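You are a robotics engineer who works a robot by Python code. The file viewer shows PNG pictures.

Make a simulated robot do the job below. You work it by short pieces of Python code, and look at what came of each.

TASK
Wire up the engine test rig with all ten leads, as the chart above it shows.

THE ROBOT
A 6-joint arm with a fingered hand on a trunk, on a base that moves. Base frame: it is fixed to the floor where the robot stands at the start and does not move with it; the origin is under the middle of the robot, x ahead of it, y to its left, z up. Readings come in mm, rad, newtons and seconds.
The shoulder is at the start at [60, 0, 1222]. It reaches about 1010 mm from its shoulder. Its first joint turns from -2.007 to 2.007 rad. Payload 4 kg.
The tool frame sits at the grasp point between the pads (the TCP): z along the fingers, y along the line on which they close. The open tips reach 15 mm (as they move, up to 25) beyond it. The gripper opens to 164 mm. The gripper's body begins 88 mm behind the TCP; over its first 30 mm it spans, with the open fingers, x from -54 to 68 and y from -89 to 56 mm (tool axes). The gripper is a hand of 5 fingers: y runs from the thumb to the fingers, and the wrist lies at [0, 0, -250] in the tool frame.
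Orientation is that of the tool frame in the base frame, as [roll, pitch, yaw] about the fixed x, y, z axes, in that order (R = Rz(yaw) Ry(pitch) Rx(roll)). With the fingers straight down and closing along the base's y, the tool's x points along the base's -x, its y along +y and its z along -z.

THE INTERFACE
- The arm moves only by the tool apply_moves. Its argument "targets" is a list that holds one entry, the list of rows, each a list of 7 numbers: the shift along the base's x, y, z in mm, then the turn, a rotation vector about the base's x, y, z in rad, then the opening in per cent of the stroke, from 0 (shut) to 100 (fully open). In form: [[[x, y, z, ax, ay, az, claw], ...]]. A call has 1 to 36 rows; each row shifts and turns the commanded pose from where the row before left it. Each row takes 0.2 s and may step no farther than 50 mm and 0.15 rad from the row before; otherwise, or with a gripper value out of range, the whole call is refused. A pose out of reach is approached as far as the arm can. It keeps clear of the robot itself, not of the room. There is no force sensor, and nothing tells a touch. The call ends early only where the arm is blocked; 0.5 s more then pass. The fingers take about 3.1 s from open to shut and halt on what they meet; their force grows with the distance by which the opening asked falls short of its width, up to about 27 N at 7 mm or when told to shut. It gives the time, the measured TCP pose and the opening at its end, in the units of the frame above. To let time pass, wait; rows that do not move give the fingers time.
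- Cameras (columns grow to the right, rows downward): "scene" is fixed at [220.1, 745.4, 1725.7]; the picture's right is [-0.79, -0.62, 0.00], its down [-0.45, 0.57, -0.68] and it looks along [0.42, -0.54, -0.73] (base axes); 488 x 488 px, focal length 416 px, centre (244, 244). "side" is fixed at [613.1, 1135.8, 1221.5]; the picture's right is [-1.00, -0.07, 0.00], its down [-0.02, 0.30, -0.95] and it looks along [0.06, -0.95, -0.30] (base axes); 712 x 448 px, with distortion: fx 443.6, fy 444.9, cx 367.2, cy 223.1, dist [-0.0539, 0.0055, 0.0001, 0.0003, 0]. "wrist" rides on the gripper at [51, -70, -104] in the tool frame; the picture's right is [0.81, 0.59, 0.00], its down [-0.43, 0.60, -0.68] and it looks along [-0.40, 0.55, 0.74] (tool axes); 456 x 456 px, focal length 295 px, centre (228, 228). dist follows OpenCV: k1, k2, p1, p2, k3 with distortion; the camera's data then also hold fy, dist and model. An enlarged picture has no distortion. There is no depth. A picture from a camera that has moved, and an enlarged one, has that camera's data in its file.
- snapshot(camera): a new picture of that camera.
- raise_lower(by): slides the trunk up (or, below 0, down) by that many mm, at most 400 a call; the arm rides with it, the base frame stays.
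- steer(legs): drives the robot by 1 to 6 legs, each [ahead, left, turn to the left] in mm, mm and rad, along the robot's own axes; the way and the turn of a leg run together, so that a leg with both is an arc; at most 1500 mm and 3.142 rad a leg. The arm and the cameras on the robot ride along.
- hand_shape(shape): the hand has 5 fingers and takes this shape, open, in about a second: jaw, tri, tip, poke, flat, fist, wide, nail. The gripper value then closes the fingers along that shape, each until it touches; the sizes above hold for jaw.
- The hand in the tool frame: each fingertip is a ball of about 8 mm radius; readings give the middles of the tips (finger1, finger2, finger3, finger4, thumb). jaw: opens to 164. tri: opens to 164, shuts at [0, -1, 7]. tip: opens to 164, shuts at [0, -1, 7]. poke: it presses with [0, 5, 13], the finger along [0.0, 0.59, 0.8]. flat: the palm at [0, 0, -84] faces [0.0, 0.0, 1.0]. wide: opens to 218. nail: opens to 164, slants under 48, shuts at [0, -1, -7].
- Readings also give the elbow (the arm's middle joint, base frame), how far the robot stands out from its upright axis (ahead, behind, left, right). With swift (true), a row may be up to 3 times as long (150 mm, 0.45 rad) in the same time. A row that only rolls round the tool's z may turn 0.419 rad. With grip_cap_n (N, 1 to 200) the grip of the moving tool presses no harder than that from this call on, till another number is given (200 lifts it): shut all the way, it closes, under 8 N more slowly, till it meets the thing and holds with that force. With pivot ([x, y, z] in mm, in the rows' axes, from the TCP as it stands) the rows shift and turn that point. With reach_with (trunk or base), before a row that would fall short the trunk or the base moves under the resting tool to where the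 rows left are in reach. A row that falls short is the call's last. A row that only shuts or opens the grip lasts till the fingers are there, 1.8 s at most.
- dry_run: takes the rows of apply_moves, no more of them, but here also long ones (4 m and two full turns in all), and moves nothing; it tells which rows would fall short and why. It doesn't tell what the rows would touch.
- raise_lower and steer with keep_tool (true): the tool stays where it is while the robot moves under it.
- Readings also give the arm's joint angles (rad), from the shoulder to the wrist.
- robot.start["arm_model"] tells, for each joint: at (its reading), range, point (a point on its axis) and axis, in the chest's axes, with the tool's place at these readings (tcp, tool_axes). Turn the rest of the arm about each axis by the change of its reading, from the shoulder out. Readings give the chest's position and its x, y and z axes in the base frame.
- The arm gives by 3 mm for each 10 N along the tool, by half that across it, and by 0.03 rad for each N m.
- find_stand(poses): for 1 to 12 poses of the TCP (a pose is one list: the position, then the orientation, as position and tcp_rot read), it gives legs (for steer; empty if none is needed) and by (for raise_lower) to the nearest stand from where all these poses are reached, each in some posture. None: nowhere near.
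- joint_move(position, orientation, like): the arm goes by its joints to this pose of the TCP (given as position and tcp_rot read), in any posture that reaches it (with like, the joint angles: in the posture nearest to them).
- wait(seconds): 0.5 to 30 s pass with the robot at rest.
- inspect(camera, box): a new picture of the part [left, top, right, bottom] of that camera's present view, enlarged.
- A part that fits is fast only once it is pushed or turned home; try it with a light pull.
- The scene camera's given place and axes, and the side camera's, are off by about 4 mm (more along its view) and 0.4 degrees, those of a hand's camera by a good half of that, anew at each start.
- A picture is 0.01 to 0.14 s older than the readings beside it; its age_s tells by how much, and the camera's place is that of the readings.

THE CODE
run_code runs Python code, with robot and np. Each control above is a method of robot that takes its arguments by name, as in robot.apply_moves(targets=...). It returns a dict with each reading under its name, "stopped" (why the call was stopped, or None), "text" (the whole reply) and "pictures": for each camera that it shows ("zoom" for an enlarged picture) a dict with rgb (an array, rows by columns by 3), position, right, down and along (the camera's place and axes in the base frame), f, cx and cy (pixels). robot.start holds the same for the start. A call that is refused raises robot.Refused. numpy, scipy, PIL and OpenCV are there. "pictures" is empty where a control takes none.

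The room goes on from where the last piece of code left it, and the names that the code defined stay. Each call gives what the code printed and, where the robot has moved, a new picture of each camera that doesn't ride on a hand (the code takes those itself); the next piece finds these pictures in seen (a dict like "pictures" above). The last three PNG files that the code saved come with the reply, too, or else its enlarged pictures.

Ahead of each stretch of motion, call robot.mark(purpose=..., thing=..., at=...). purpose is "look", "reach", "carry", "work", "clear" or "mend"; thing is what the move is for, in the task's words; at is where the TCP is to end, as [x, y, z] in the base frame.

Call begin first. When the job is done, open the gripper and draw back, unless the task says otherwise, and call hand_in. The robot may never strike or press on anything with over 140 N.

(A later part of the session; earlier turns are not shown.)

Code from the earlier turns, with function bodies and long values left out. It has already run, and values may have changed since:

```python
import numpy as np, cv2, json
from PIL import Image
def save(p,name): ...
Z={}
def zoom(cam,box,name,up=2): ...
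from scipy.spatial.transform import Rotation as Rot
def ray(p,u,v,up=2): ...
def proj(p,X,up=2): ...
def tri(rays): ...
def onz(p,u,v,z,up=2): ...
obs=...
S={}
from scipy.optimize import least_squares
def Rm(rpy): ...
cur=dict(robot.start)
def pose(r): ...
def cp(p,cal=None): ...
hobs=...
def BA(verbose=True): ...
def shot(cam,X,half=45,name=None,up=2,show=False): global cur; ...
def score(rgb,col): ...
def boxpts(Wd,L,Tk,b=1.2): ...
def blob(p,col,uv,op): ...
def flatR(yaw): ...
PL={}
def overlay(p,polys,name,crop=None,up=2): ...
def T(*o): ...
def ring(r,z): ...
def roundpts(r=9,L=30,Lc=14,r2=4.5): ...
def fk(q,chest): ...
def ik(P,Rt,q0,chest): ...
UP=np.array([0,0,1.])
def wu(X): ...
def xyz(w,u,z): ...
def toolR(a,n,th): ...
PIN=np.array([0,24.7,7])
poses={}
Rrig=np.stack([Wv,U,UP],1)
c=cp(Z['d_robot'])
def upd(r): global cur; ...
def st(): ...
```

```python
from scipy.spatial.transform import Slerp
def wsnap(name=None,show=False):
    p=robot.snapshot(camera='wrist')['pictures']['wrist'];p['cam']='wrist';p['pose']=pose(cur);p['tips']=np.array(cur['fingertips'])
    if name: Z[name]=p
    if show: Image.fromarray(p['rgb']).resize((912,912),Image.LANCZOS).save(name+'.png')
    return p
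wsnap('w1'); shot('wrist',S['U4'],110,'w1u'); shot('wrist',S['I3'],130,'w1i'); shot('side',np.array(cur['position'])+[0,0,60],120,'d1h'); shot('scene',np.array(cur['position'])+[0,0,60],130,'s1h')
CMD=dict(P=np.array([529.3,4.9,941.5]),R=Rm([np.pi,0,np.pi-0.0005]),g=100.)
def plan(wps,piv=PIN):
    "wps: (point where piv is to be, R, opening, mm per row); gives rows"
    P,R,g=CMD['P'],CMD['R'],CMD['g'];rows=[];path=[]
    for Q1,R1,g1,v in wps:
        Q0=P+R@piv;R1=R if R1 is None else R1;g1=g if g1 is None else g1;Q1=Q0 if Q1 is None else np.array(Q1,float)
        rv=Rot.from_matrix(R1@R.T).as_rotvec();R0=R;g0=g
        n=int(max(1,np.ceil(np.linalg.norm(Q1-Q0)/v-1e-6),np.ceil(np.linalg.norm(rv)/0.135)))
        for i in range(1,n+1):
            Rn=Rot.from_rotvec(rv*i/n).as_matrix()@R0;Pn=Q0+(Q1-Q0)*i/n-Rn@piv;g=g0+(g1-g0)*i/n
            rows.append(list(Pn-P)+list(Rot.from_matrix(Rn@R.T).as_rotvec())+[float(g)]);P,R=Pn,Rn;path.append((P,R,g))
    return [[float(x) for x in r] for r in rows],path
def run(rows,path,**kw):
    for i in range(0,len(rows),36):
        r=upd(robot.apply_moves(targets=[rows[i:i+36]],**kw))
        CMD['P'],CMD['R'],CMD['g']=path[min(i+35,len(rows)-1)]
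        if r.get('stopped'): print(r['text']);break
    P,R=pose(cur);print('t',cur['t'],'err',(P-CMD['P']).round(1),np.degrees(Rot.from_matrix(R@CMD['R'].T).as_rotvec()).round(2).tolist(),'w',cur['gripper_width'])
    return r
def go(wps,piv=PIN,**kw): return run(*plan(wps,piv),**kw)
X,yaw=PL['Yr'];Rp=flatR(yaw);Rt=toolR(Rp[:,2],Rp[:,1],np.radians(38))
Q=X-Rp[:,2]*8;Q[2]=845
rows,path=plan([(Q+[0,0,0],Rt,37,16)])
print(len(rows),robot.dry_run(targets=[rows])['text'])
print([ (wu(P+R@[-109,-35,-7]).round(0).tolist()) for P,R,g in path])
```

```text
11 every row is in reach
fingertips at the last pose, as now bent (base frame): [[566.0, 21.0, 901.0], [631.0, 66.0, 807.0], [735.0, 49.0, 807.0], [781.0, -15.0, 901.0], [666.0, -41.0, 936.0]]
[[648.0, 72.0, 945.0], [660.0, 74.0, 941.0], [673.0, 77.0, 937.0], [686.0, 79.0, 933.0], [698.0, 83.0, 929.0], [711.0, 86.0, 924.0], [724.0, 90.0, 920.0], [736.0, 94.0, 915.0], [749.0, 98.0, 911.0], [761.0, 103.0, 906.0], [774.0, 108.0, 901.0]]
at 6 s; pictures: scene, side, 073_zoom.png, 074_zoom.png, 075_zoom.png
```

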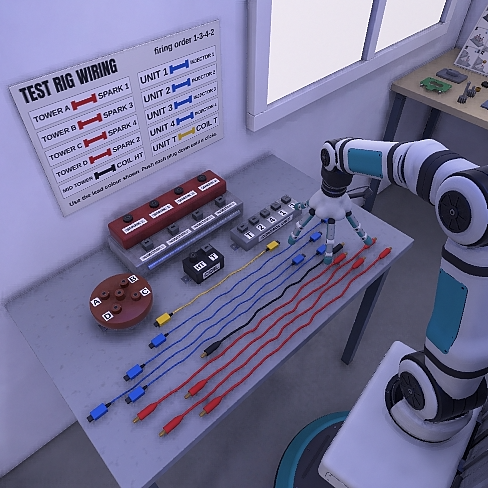

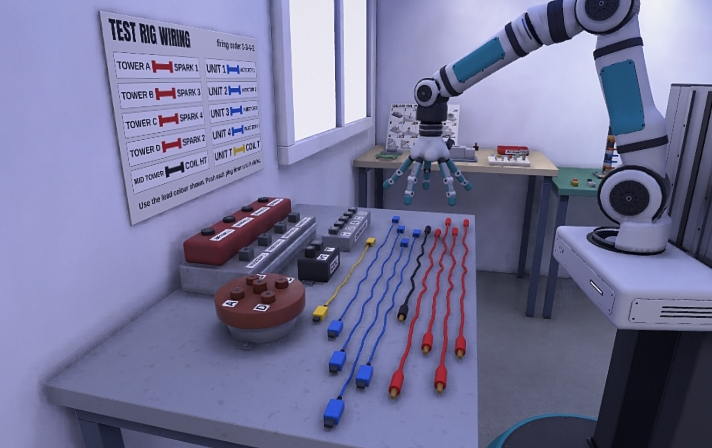

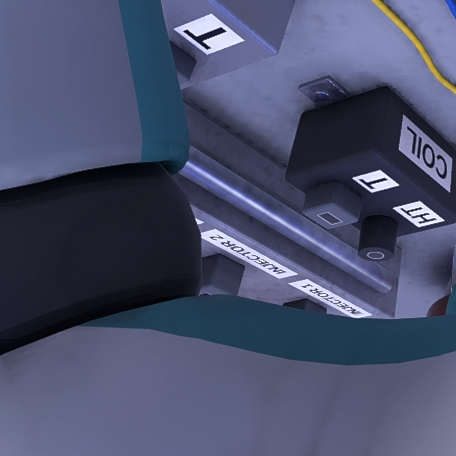

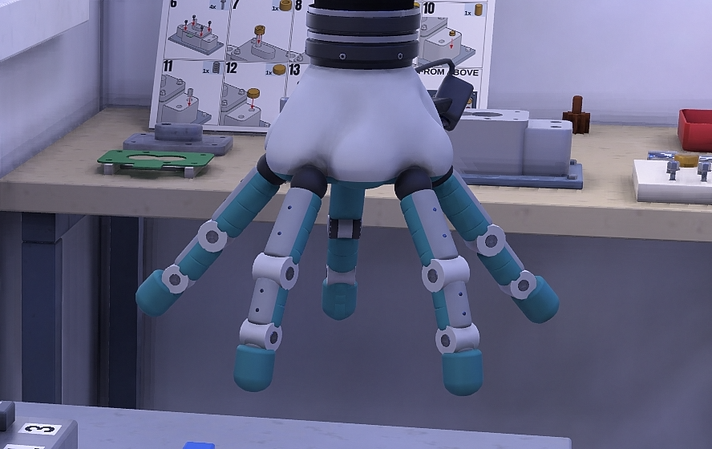

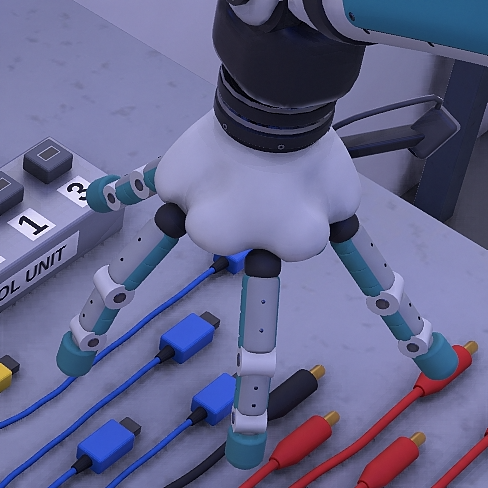

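```python
Q0=CMD['P']+CMD['R']@PIN
Rmid=Slerp([0,1],Rot.from_matrix([CMD['R'],Rt]))(0.75).as_matrix()
go([(Q0*.25+Q*.75+[0,0,12],Rmid,37,16),(Q,Rt,37,14)]);st()
wsnap('w2',True); shot('side',Q+[0,30,40],110,'d2',show=True); shot('scene',Q+[0,30,40],130,'s2',show=True)
```

```text
t 9.3 err [ 0.1 -0.2 -0.8] [0.15, -0.14, -0.11] w 58.6
t 9.3 pos [676.7, 18.7, 868.0] rot [-2.237, 0.002, 2.974] w 58.6 
 tips [[109.9, -35.9, -8.0], [22.1, 31.3, 7.6], [-20.1, 29.4, 6.4], [-110.3, -36.3, -7.9], [-0.1, -38.0, 7.4]] 
 q [0.096, 0.654, 0.0, 1.672, -1.018, 1.173, -0.902]
at 9 s; pictures: scene, side, w2.png, d2.png, s2.png
```

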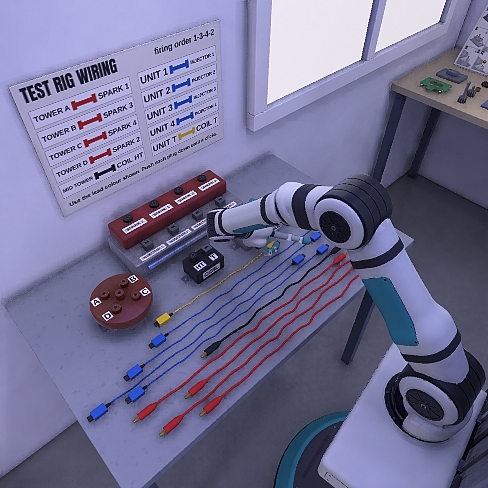

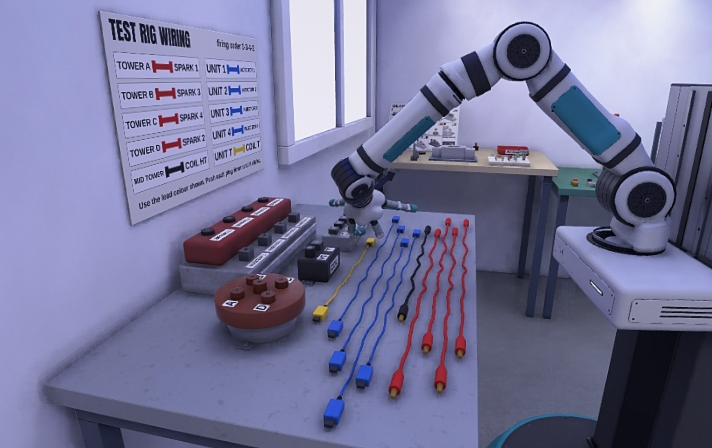

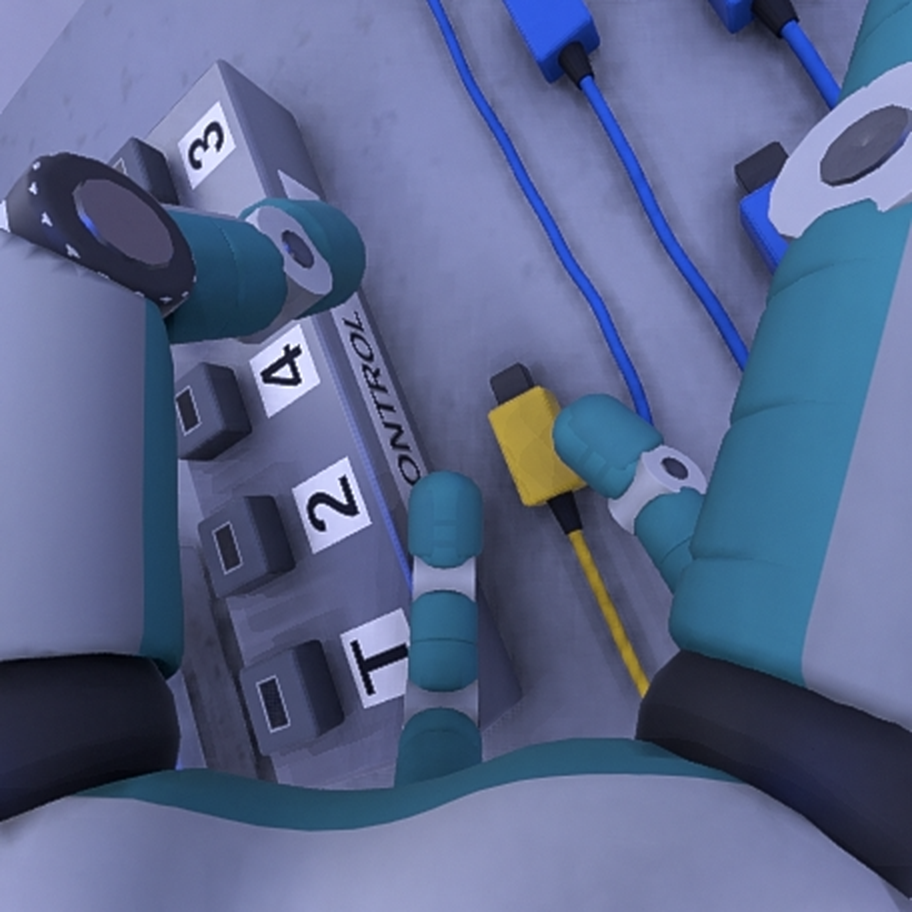

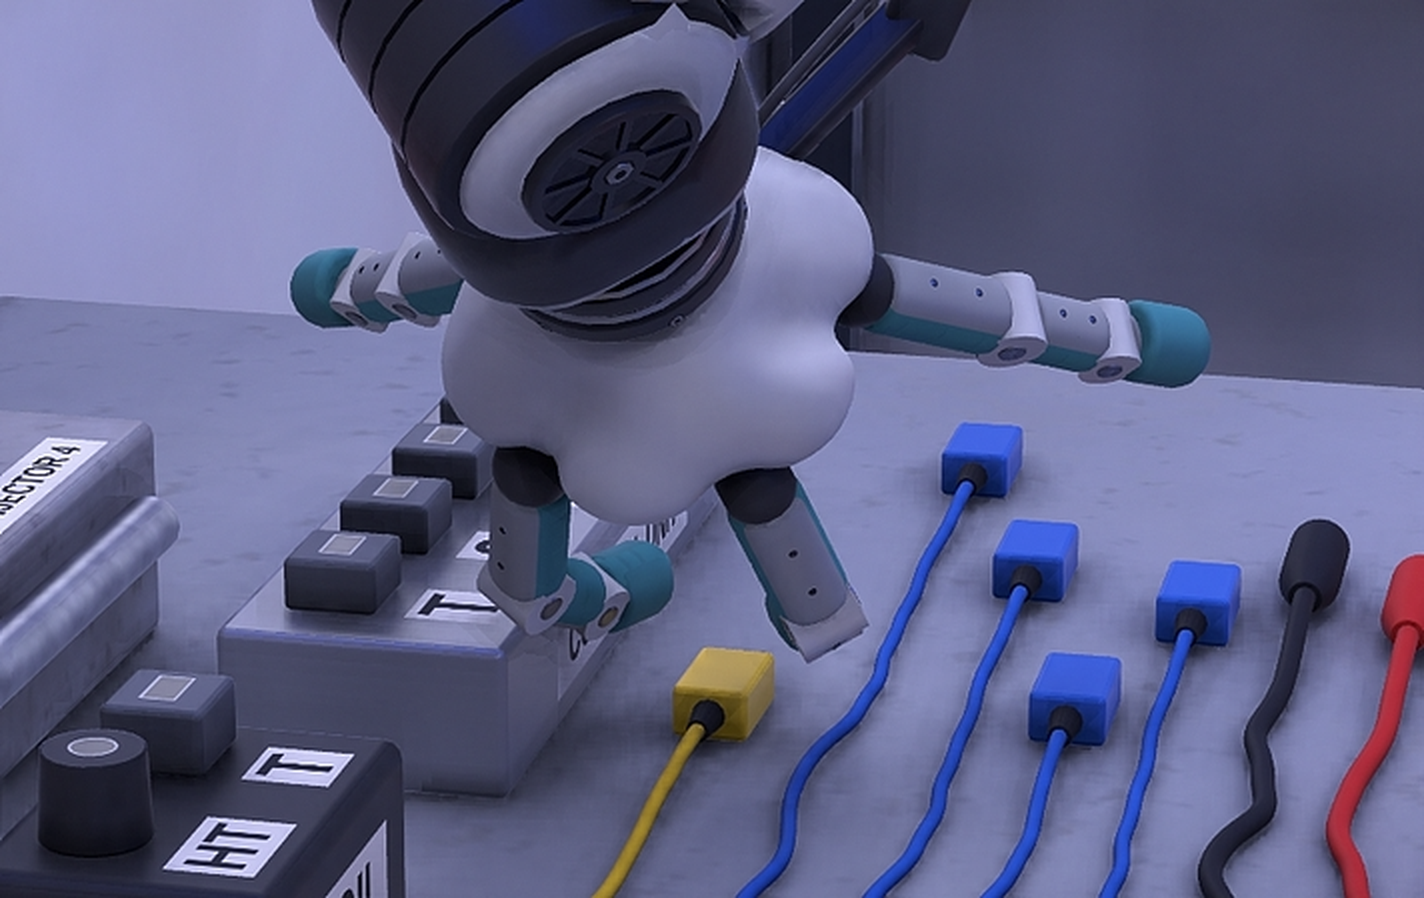

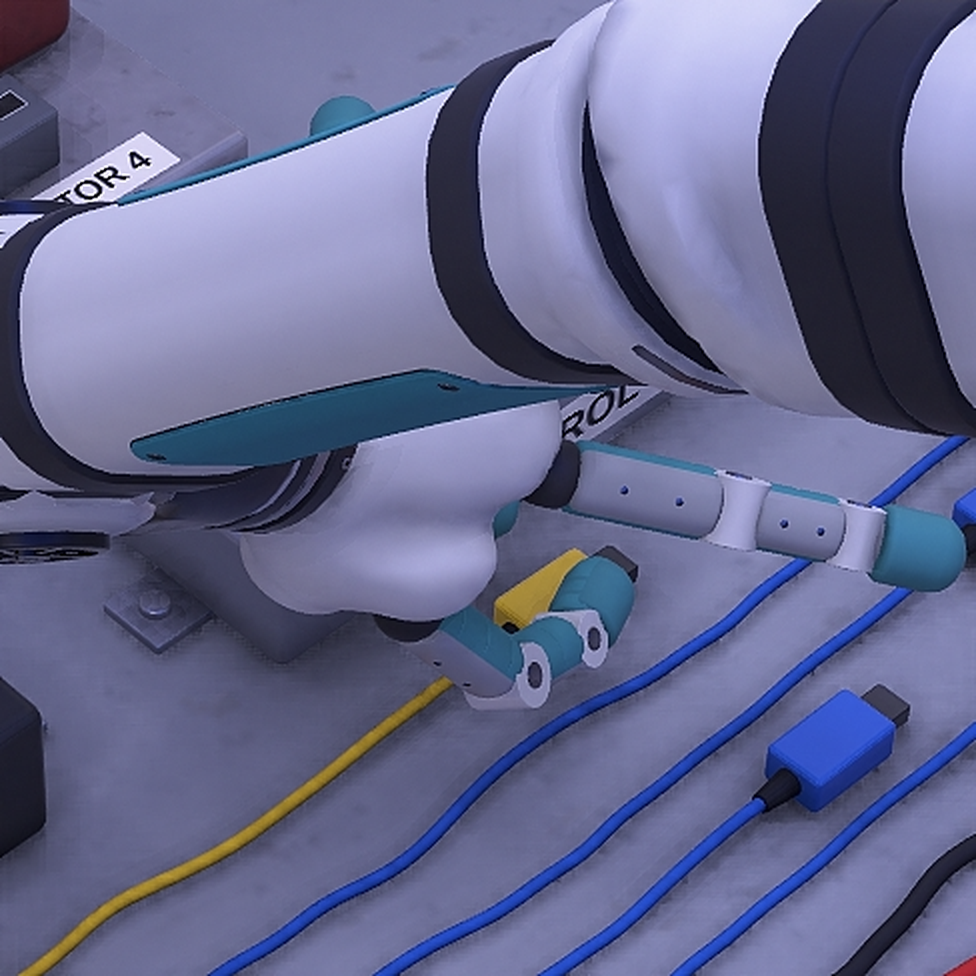

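```python
obs['U4'].append(('w2',188,407));obs['U2'].append(('w2',229,548));obs['UT'].append(('w2',272,702))
obs['lab3b'].append(('w2',218,103));obs['lab3a'].append(('w2',235,152))
obs['CT'].append(('w1i',330.5*2,217*2));obs['HT'].append(('w1i',375*2,255.5*2))
obs['yend']=[('s_unit',399,686),('d_unit',872,601),('w2',574,531)]
obs['b2end']=[('s_right',205,500),('d_right',466,385),('w2',584,82)]
hobs=[h for h in hobs if False]
Fp=BA()
def toolray(n,u,v):
    o,d=ray(cp(Z[n]),u,v);P,R=Z[n]['pose'];return R.T@(o-P),R.T@d
def hub(n,u,v,az,off):
    o,d=toolray(n,u,v);e=np.array([np.cos(az),np.sin(az),0]);t=np.array([-e[1],e[0],0]);X=o+d*(off-o@t)/(d@t);return round(X@e,1),round(X[2],1)
r=np.radians
for off in(-9,-11):
    print(off,'f2 scene PIP',hub('s2',535,676,r(54),off),'DIP',hub('s2',594,638,r(54),off),'f3 side PIP',hub('d2',551,610,r(126),off),'DIP',hub('d2',609,619,r(126),off))
    print('   f1 open PIP',hub('d1h',491*2,240*2,r(-18),-off),hub('d1h',524*2,285*2,r(-18),-off),'f4',hub('d1h',212*2,237*2,r(198),off),hub('d1h',174*2,279*2,r(198),off))
print('f2 DIP',tri([toolray('s2',594,638),toolray('w2',675,467)]))
c=cp(Z['d2']); print('unit front top edge',wu(T(('s_unit',216,613),('d_unit',648,517))),wu(T(('s_unit',212,699),('d_unit',651,685))))
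```

```text
scene [-0.01, 0.08, 0.0] [-0.1 -2.3 -7.6]
side [-0.15, 0.07, 0.01] [-1.7  1.6 -3.2]
wrist [-0.22, -0.07, -0.31] [2.9 1.5 1.6]
sd CT [2.7 1.5 1.2]
A [880.3 476.2 881.9]; B [871.5 419.8 881.8]; C [815.3 428.9 881.9]; D [824.2 485.  881.8]; M [848.  452.3 887.9]; S1 [1012.9  274.3  918.7]; S2 [998.6 185.4 918.8]; S3 [984.5  96.3 918.6]; S4 [970.1   7.2 918.6]; I1 [927.6 287.4 882.2]; I2 [913.3 198.1 882.1]; I3 [899.1 109.6 882.3]; I4 [885.2  20.5 882.3]; HT [801.3 236.  870.2]; CT [793.6 188.2 866. ]; UT [773.7  49.4 853.9]; U2 [766.4   1.7 853.9]; U4 [758.9 -46.1 853.8]; U1 [751.5 -93.2 853.9]; U3 [ 743.8 -140.4  853.9]; 
  res lab3a w2 [ 1.3 -2. ]
  res lab3b w2 [ 1.1 -0.4]
-9 f2 scene PIP (np.float64(63.0), np.float64(-42.1)) DIP (np.float64(52.1), np.float64(-11.3)) f3 side PIP (np.float64(64.3), np.float64(-41.2)) DIP (np.float64(52.8), np.float64(-9.3))
   f1 open PIP (np.float64(77.4), np.float64(-49.4)) (np.float64(99.1), np.float64(-22.8)) f4 (np.float64(78.2), np.float64(-49.0)) (np.float64(100.2), np.float64(-23.4))
-11 f2 scene PIP (np.float64(63.2), np.float64(-45.3)) DIP (np.float64(52.3), np.float64(-14.6)) f3 side PIP (np.float64(64.8), np.float64(-46.0)) DIP (np.float64(53.3), np.float64(-14.3))
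   f1 open PIP (np.float64(76.4), np.float64(-49.8)) (np.float64(98.1), np.float64(-23.3)) f4 (np.float64(77.6), np.float64(-49.4)) (np.float64(99.5), np.float64(-23.8))
f2 DIP (array([36.9, 37.5, -8.5]), [0.5, 0.5])
unit front top edge [707.7 195.7 837.8] [707.4 197.1 799.8]
at 9 s; pictures: none, as the robot has not moved
```

```python
from scipy.ndimage import map_coordinates,gaussian_filter
def score(rgb,col):
    f=rgb.astype(float)+4;r,g,b=f[...,0],f[...,1],f[...,2]
    if col=='blue': return np.minimum((b-r)/(b+r)-0.38,((b-g)/(b+g)-0.22)*1.6)
    if col=='red': return (r-g)/(r+g)-0.25
    if col=='yellow': return (r-b)/(r+b)-0.12
    if col=='brass': return np.minimum((r-b)/(r+b)-0.0,0.3-(r-g)/(r+g))
    if col=='black': return (72-f.mean(-1))/150
def teal(rgb):
    f=rgb.astype(float)+4;r,g,b=f[...,0],f[...,1],f[...,2]
    return ((g-r)/(g+r)>0.13)&((b-g)/(b+g)<0.2)
FLAT=boxpts(20,32,14,1.0)
NOSE=boxpts(12,11,7,.5)+[0,0,21.5]
RND=np.vstack([ring(8.4,16),ring(8.4,-15),ring(4,-29)])   # origin 16 mm behind the front face, as for the flat plug
PINP=np.vstack([ring(3.6,16),ring(3.6,29),ring(2.4,30.5)])
def parts(col): return [(FLAT,col)] if col in('blue','yellow') else [(RND,col),(PINP,'brass')]
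def edges(p,c,pts,col,X,Rp,rng,others):
    key='sc'+col
    if key not in p: p[key]=gaussian_filter(score(p['rgb'],col),0.7)
    if 'teal' not in p: p['teal']=teal(p['rgb']).astype(float);p['gray']=p['rgb'].mean(-1)
    uv=proj(c,pts@Rp.T+X,1);idx=cv2.convexHull(uv.astype(np.float32),returnPoints=False)[:,0];cen=uv.mean(0)
    s=c['f']/((X-c['position'])@c['along']);out=[];Hh,Ww=p['gray'].shape
    oh=[cv2.convexHull(proj(c,o@Rp.T+X,1).astype(np.float32)) for o in others]
    acc=0
    for i,j in zip(idx,np.roll(idx,-1)):
        L=np.linalg.norm(uv[j]-uv[i])
        if L<1e-6: continue
        t=(uv[j]-uv[i])/L;n=np.array([t[1],-t[0]]);n*=np.sign(n@(uv[i]-cen))
        while acc<L:
            f=acc/L;acc+=1.2*s;q=uv[i]+f*(uv[j]-uv[i])
            if not(4<q[0]<Ww-4 and 4<q[1]<Hh-4): continue
            if any(cv2.pointPolygonTest(h,(float(q[0]),float(q[1])),True)>-0.7*s for h in oh): continue
            ts=np.linspace(-rng*s,rng*s,41);xy=q+ts[:,None]*n-.5;v=map_coordinates(p[key],[xy[:,1],xy[:,0]],order=1,mode='nearest')
            k=np.nonzero((v[:-1]>0)&(v[1:]<=0))[0]
            if not len(k): continue
            k=k[np.argmin(np.abs(ts[k]))];t0=ts[k]+(ts[1]-ts[0])*v[k]/(v[k]-v[k+1]);e=q+t0*n
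            xy=e+np.array([.6,1.2])[:,None]*s*n-.5
            if map_coordinates(p['teal'],[xy[:,1],xy[:,0]],order=1,mode='nearest').max()>.5: continue
            out.append((pts[i]+f*(pts[j]-pts[i]),n,e,s))
        acc-=L
    return out
RELF=np.vstack([ring(4,-16),ring(2.8,-27)]);CORD=np.vstack([ring(3.5,-28),ring(3.5,-40)])
def fitplug(ims,col,X,Rp,lying=False,rngs=(5,3,2,1.2,1.2),wts=None,verbose=True):
    cs=[cp(p) for p in ims];X=np.array(X,float);wts=wts or [1]*len(ims);rnd=col in('red','black')
    for rng in rngs:
        E=[]
        for p,c in zip(ims,cs):
            e=[]
            for pts,cc in parts(col): e+=edges(p,c,pts,cc,X,Rp,rng,[NOSE,RELF] if not rnd else ([PINP,CORD] if cc!='brass' else [RND]))
            E.append([np.array(z) for z in zip(*e)] if len(e)>3 else None)
        def res(x):
            R2=Rot.from_rotvec(x[3:]).as_matrix()@Rp;o=[]
            for c,e,w in zip(cs,E,wts):
                if e is not None: o.append(w*((proj(c,e[0]@R2.T+X+x[:3],1)-e[2])*e[1]).sum(1)/e[3])
            o.append(x[:3]*.03);o.append(x[3:]*[100,100,1] if lying else x[3:]*1.0)
            if rnd:o.append([100*x[3:]@Rp[:,2]])
            return np.concatenate(o)
        s=least_squares(res,np.zeros(6),loss='cauchy',f_scale=max(.3,rng/5));X=X+s.x[:3];Rp=Rot.from_rotvec(s.x[3:]).as_matrix()@Rp
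    if verbose: print('fit n',[0 if e is None else len(e[0]) for e in E],'mad',round(float(np.median(np.abs(s.fun[:-7]))),2),'X(wu)',wu(X),'axis',(Rrig.T@Rp[:,2]).round(3).tolist())
    return X,Rp
def showfit(ims,col,X,Rp,extra=[],half=42,name='o.png',cen=None):
    pol=[(pts@Rp.T+X,(0,255,0)) for pts,cc in parts(col)]+([(NOSE@Rp.T+X,(0,255,255))] if col in('blue','yellow') else [])
    Image.fromarray(np.hstack([overlay(p,pol+extra,None,(X if cen is None else cen,half)) for p in ims])).save(name)
def three(X,half=45): return [shot(c,X,half) for c in('wrist','side','scene')]
d=np.mean([S['S1']-S['S4'],S['I1']-S['I4'],S['UT']-S['U3']],0);d[2]=0
U=d/np.linalg.norm(d); Wv=np.array([U[1],-U[0],0]);Rrig=np.stack([Wv,U,UP],1);print(np.degrees(np.arctan2(Wv[1],Wv[0])))
X,yaw=PL['Yr'];ims=three(X)
X,Rp=fitplug(ims,'yellow',X+[2,1,-1],flatR(yaw),True)
P,R=pose(cur);tips=[(P+R@t,(255,0,0)) for t in np.array(cur['fingertips'])]
showfit(ims,'yellow',X,Rp,tips)
```

```text
-9.028578743375517
fit n [48, 56, 30] mad 0.24 X(wu) [666.8 128.7 806.1] axis [-0.019, -1.0, -0.009]
at 9 s; pictures: o.png
```

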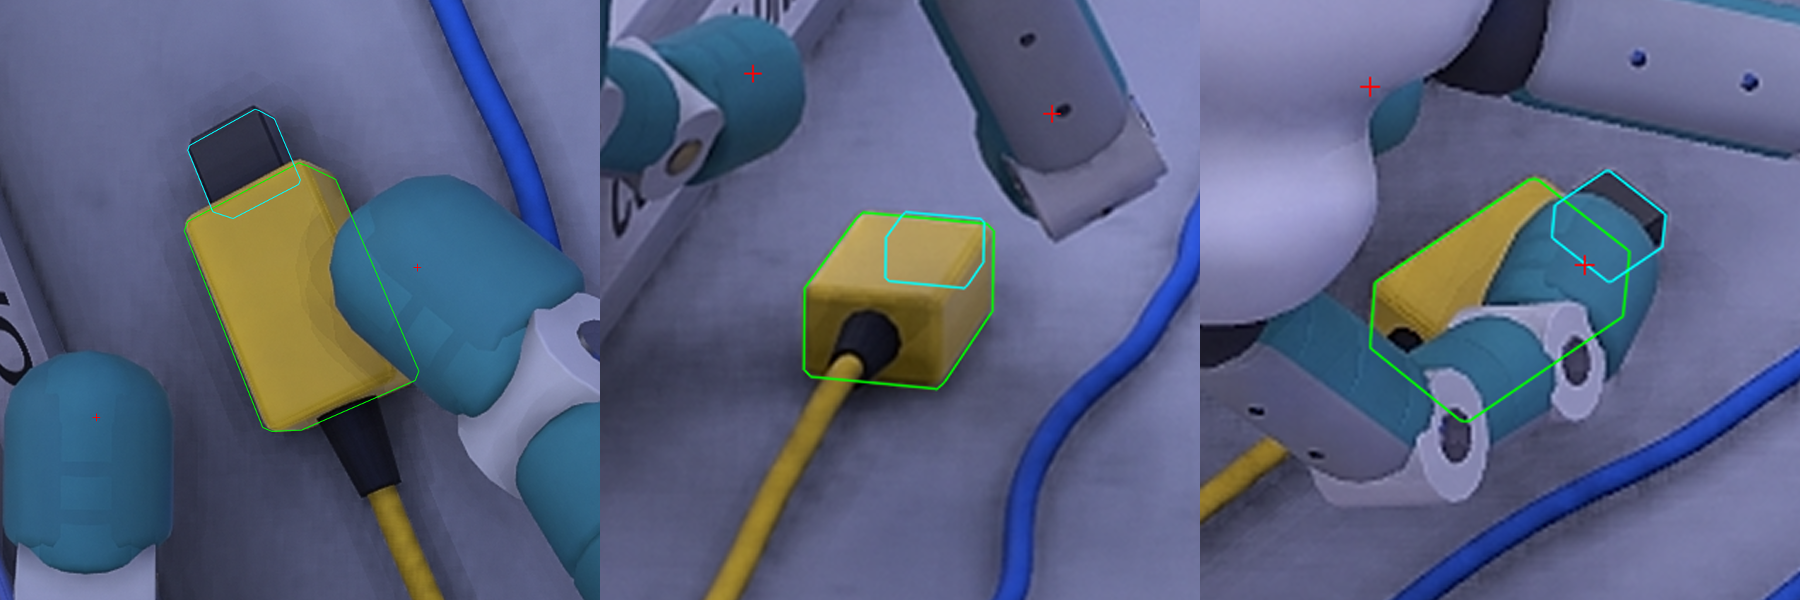

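```python
ZT=799.2
def Mtip(g): return np.array([0,0.809*(8+0.82*g),7.3])
def tcp_for(Q,Rt,g): return Q-Rt@Mtip(g)
def pick_wps(Q,Rt,g0=41.5,gs=(38,35,32,29)):
    w=[(tcp_for(Q+[0,0,14],Rt,g0),Rt,g0,14),(tcp_for(Q+[0,0,1],Rt,g0),Rt,g0,7)]
    for g in gs: w.append((tcp_for(Q,Rt,g),Rt,g,10))
    return w
a=Rp[:,2].copy();yaw=np.arctan2(a[1],a[0]);Rl=flatR(yaw)
Q=X-Rl[:,2]*8;Q[2]=ZT+10
Rg=flatR(yaw+r(10));TH=r(39);Rt=toolR(Rg[:,2],Rg[:,1],TH)
robot.mark(purpose='reach',thing='yellow lead, right plug',at=tcp_for(Q,Rt,29).round(0).tolist())
O=np.zeros(3)
go(pick_wps(Q,Rt),piv=O);st()
ims=three(X);X2,Rp2=fitplug(ims,'yellow',X,Rp,True)
P,R=pose(cur);tips=[(P+R@t,(255,0,0)) for t in np.array(cur['fingertips'])];print([wu(t[0]) for t in tips])
showfit(ims,'yellow',X2,Rp2,tips,half=55)
```

```text
t 11.5 err [0.6 0.6 0.4] [-0.08, 0.0, -0.07] w 45.2
t 11.5 pos [680.7, 20.4, 834.2] rot [-2.25, 0.0, 3.138] w 45.2 
 tips [[110.7, -35.8, -10.3], [18.2, 23.5, 6.2], [-19.3, 26.0, 6.1], [-111.6, -36.1, -10.0], [0.1, -30.4, 6.1]] 
 q [0.099, 0.656, 0.0, 1.773, -1.143, 1.019, -0.866]
fit n [44, 30, 9] mad 0.11 X(wu) [669.6 126.7 805.4] axis [0.051, -0.999, -0.018]
[array([561.9,  95.7, 868.5]), array([649.6, 134. , 812. ]), array([686.4, 141.4, 810.1]), array([781.6, 129.4, 868.6]), array([672.6, 103.4, 854. ])]
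at 12 s; pictures: scene, side, o.png
```

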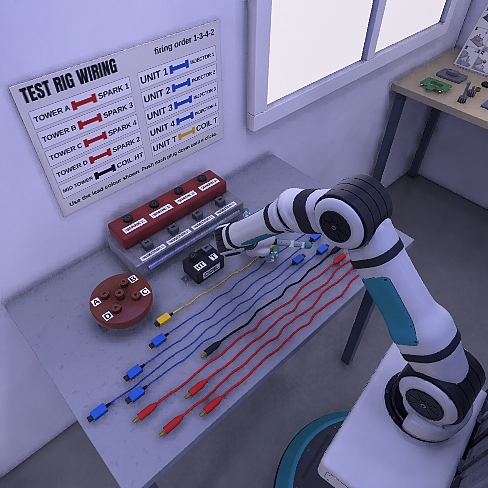

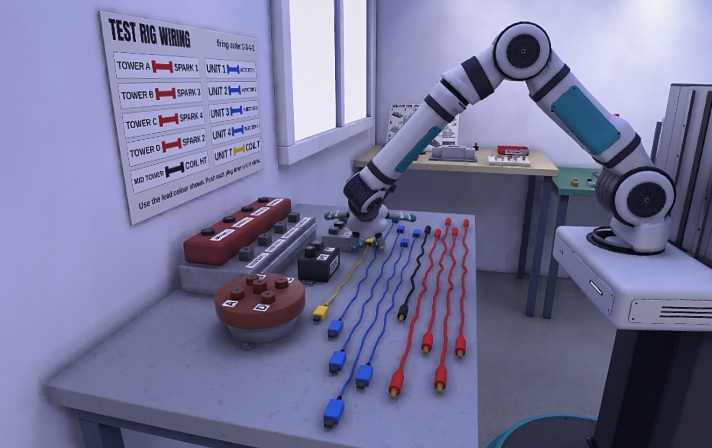

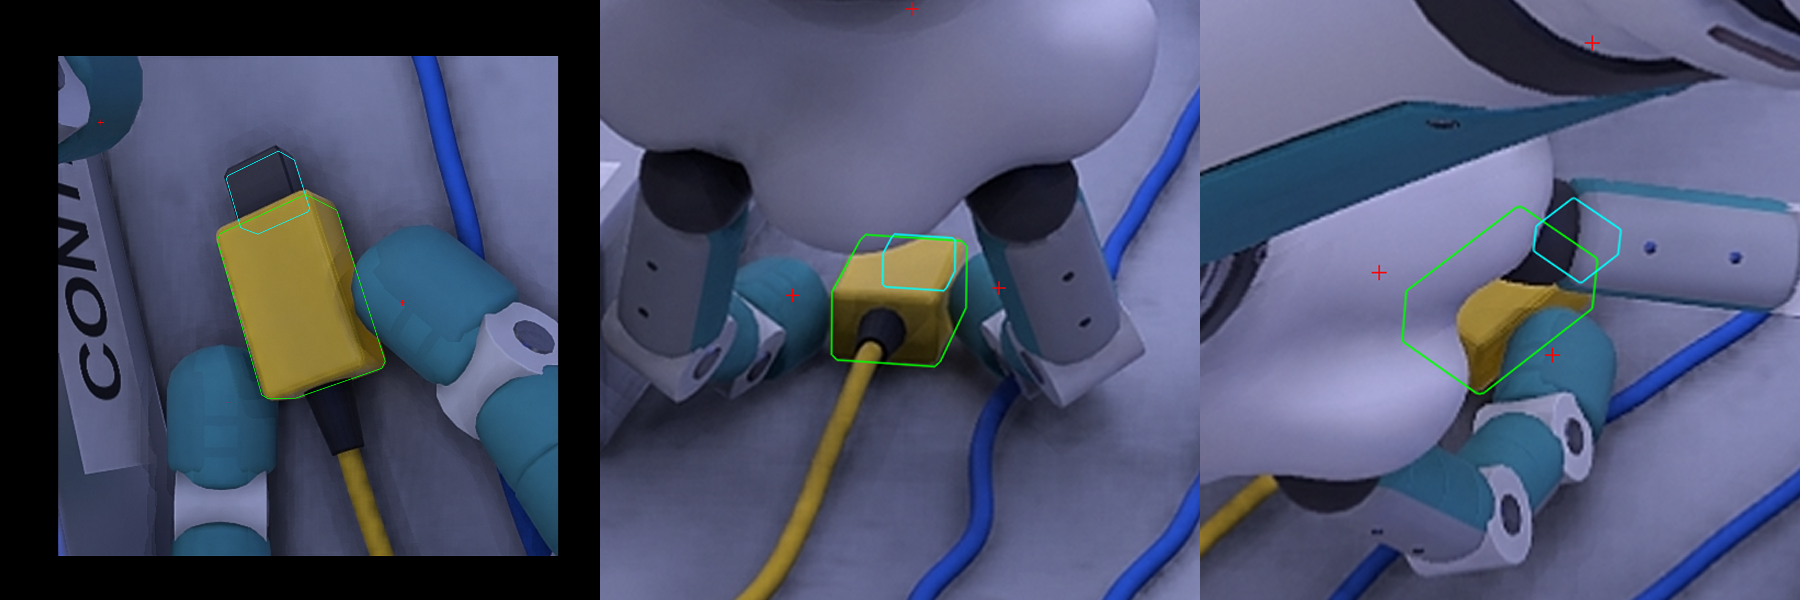

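```python
Q2=Q+Rl[:,2]*6+Wv*1.0-[0,0,0.8]
go([(tcp_for(Q+Rl[:,2]*1,Rt,33),Rt,33,10),(tcp_for(Q2+[0,0,.8],Rt,33),Rt,33,4),(tcp_for(Q2,Rt,30),Rt,30,10),(tcp_for(Q2,Rt,28),Rt,27,10),(None,None,0,10)],piv=O,grip_cap_n=15);st()
ims=three(X2,55);X2,Rp2=fitplug(ims,'yellow',X2,Rp2,False)
P,R=pose(cur);tips=[(P+R@t,(255,0,0)) for t in np.array(cur['fingertips'])];print([wu(t[0]) for t in tips])
showfit(ims,'yellow',X2,Rp2,tips,half=55)
```

```text
t 16.5 err [-1.1  0.3  0.3] [-0.08, -0.11, -0.07] w 12.9
t 16.5 pos [679.0, 14.4, 832.8] rot [-2.25, 0.002, 3.138] w 12.9 
 tips [[90.3, -30.0, 5.0], [16.7, 15.2, 4.1], [-16.6, 16.0, 5.5], [-100.9, -32.1, -0.5], [0.4, 9.9, -1.1]] 
 q [0.11, 0.656, 0.0, 1.777, -1.152, 1.011, -0.864]
fit n [13, 24, 6] mad 0.2 X(wu) [673.8 114.6 800.9] axis [0.069, -0.974, -0.215]
[array([582.5,  84.5, 852.8]), array([650.9, 124.5, 818.4]), array([683.9, 129. , 816.9]), array([771. , 116.7, 858.3]), array([666.9, 127.7, 825.8])]
at 16 s; pictures: scene, side, o.png
```

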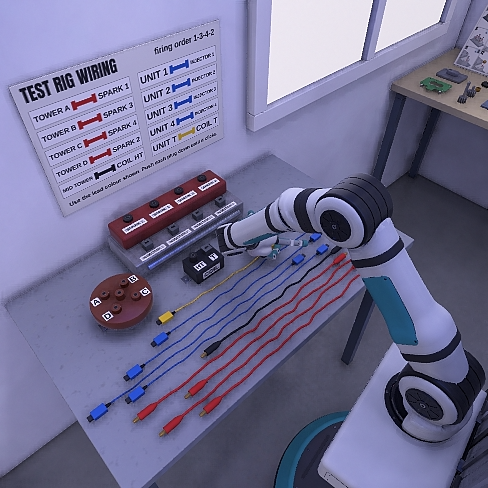

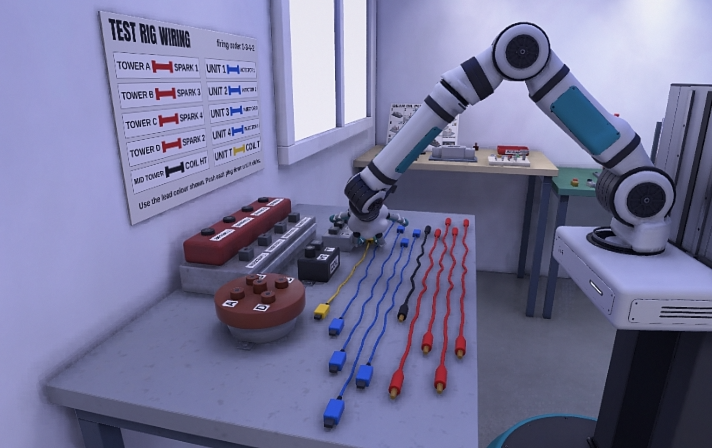

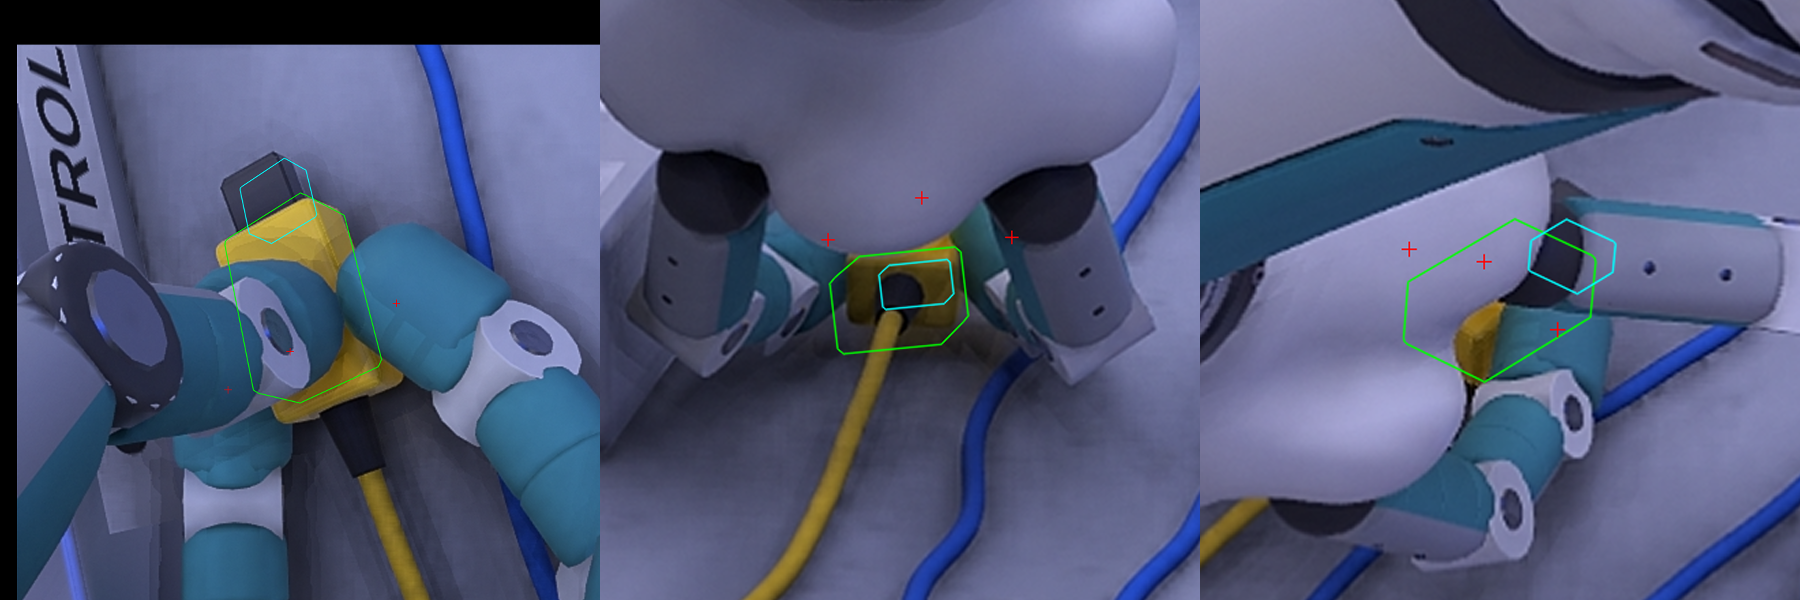

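```python
def multifit(ims,col,X,Rp,sp=4,sa=.15,n=12,**kw):
    best=None;rs=np.random.RandomState(0);cs=[cp(p) for p in ims]
    for i in range(n):
        X0=X+(rs.randn(3)*sp if i else 0);R0=Rot.from_rotvec(rs.randn(3)*sa*(i>0)).as_matrix()@Rp
        try: X1,R1=fitplug(ims,col,X0,R0,verbose=False,**kw)
        except Exception as e: continue
        sc=0
        for p,c in zip(ims,cs):
            for pts,cc in parts(col): sc+=len(edges(p,c,pts,cc,X1,R1,.5,[NOSE,RELF] if col in('blue','yellow') else [CORD]))
        if best is None or sc>best[0]: best=(sc,X1,R1)
    print('inliers',best[0]);return fitplug(ims,col,best[1],best[2],rngs=(1.2,),**kw)
X3,Rp3=multifit(ims,'yellow',xyz(668,118,812),Rg)
showfit(ims,'yellow',X3,Rp3,tips,half=55)
def inhand(X,Rp):
    P,R=pose(cur);x=R.T@(X-P);Rh=R.T@Rp;a=Rh[:,2]
    print('in hand',x,'theta',round(np.degrees(np.arctan2(-a[1],a[2])),1),'skew',round(np.degrees(np.arcsin(a[0])),1),'width axis',Rh[:,0].round(2).tolist(),'tips in plug',[(Rh.T@(np.array(t)-x)).round(1).tolist() for t in np.array(cur['fingertips'])[[1,2,4]]]);return x,Rh
inhand(X3,Rp3)
wsnap('w',True)
```

```text
inliers 32
fit n [16, 19, 6] mad 0.21 X(wu) [671.5 118.8 806.7] axis [0.112, -0.983, -0.148]
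in hand [-2.8 18.8 18.3] theta 30.4 skew 2.3 width axis [0.97, 0.22, 0.08] tips in plug [[17.1, -14.5, -9.7], [-15.1, -5.6, -10.2], [-0.4, -17.9, -12.1]]
at 16 s; pictures: o.png, w.png
```

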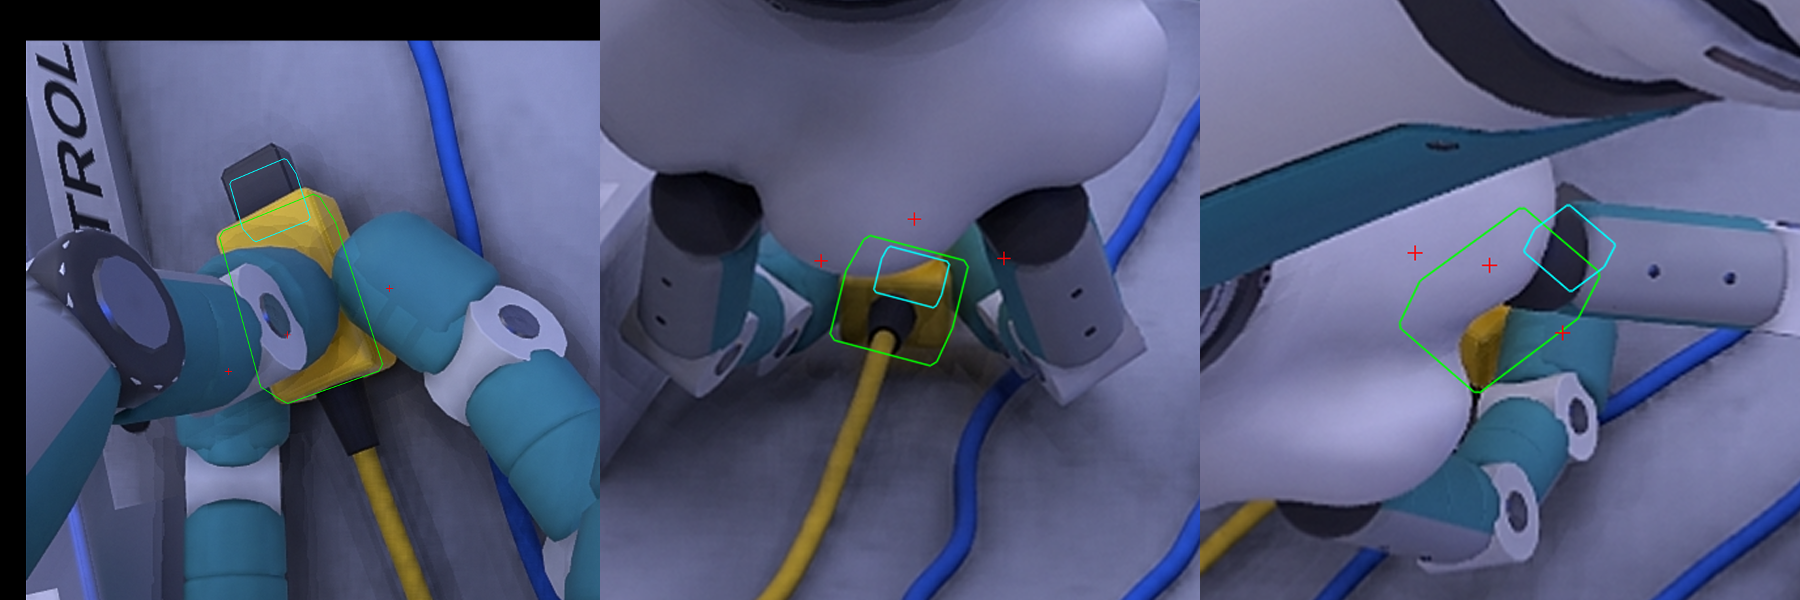

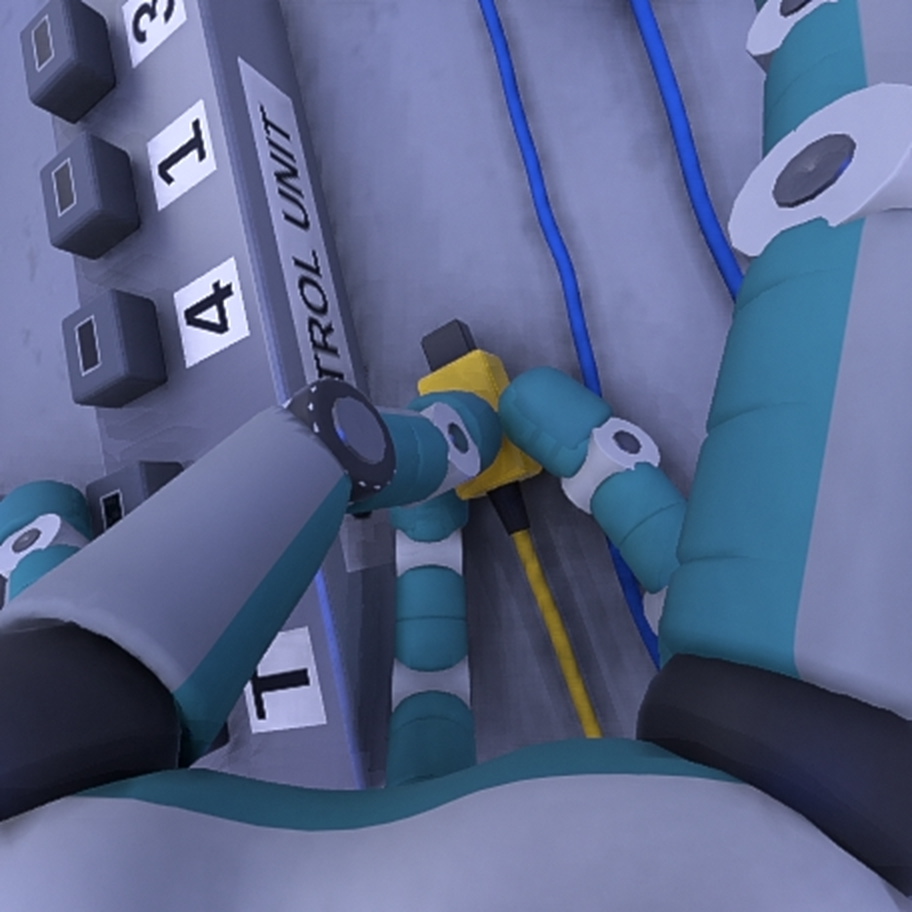

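```python
rr=robot.snapshot(camera='side');print(rr['text'])
shot('side',X3+[0,0,30],130,'d3',show=True);shot('scene',X3+[0,0,30],140,'s3',show=True)
```

```text
taken
at 16 s; pictures: d3.png, s3.png
```

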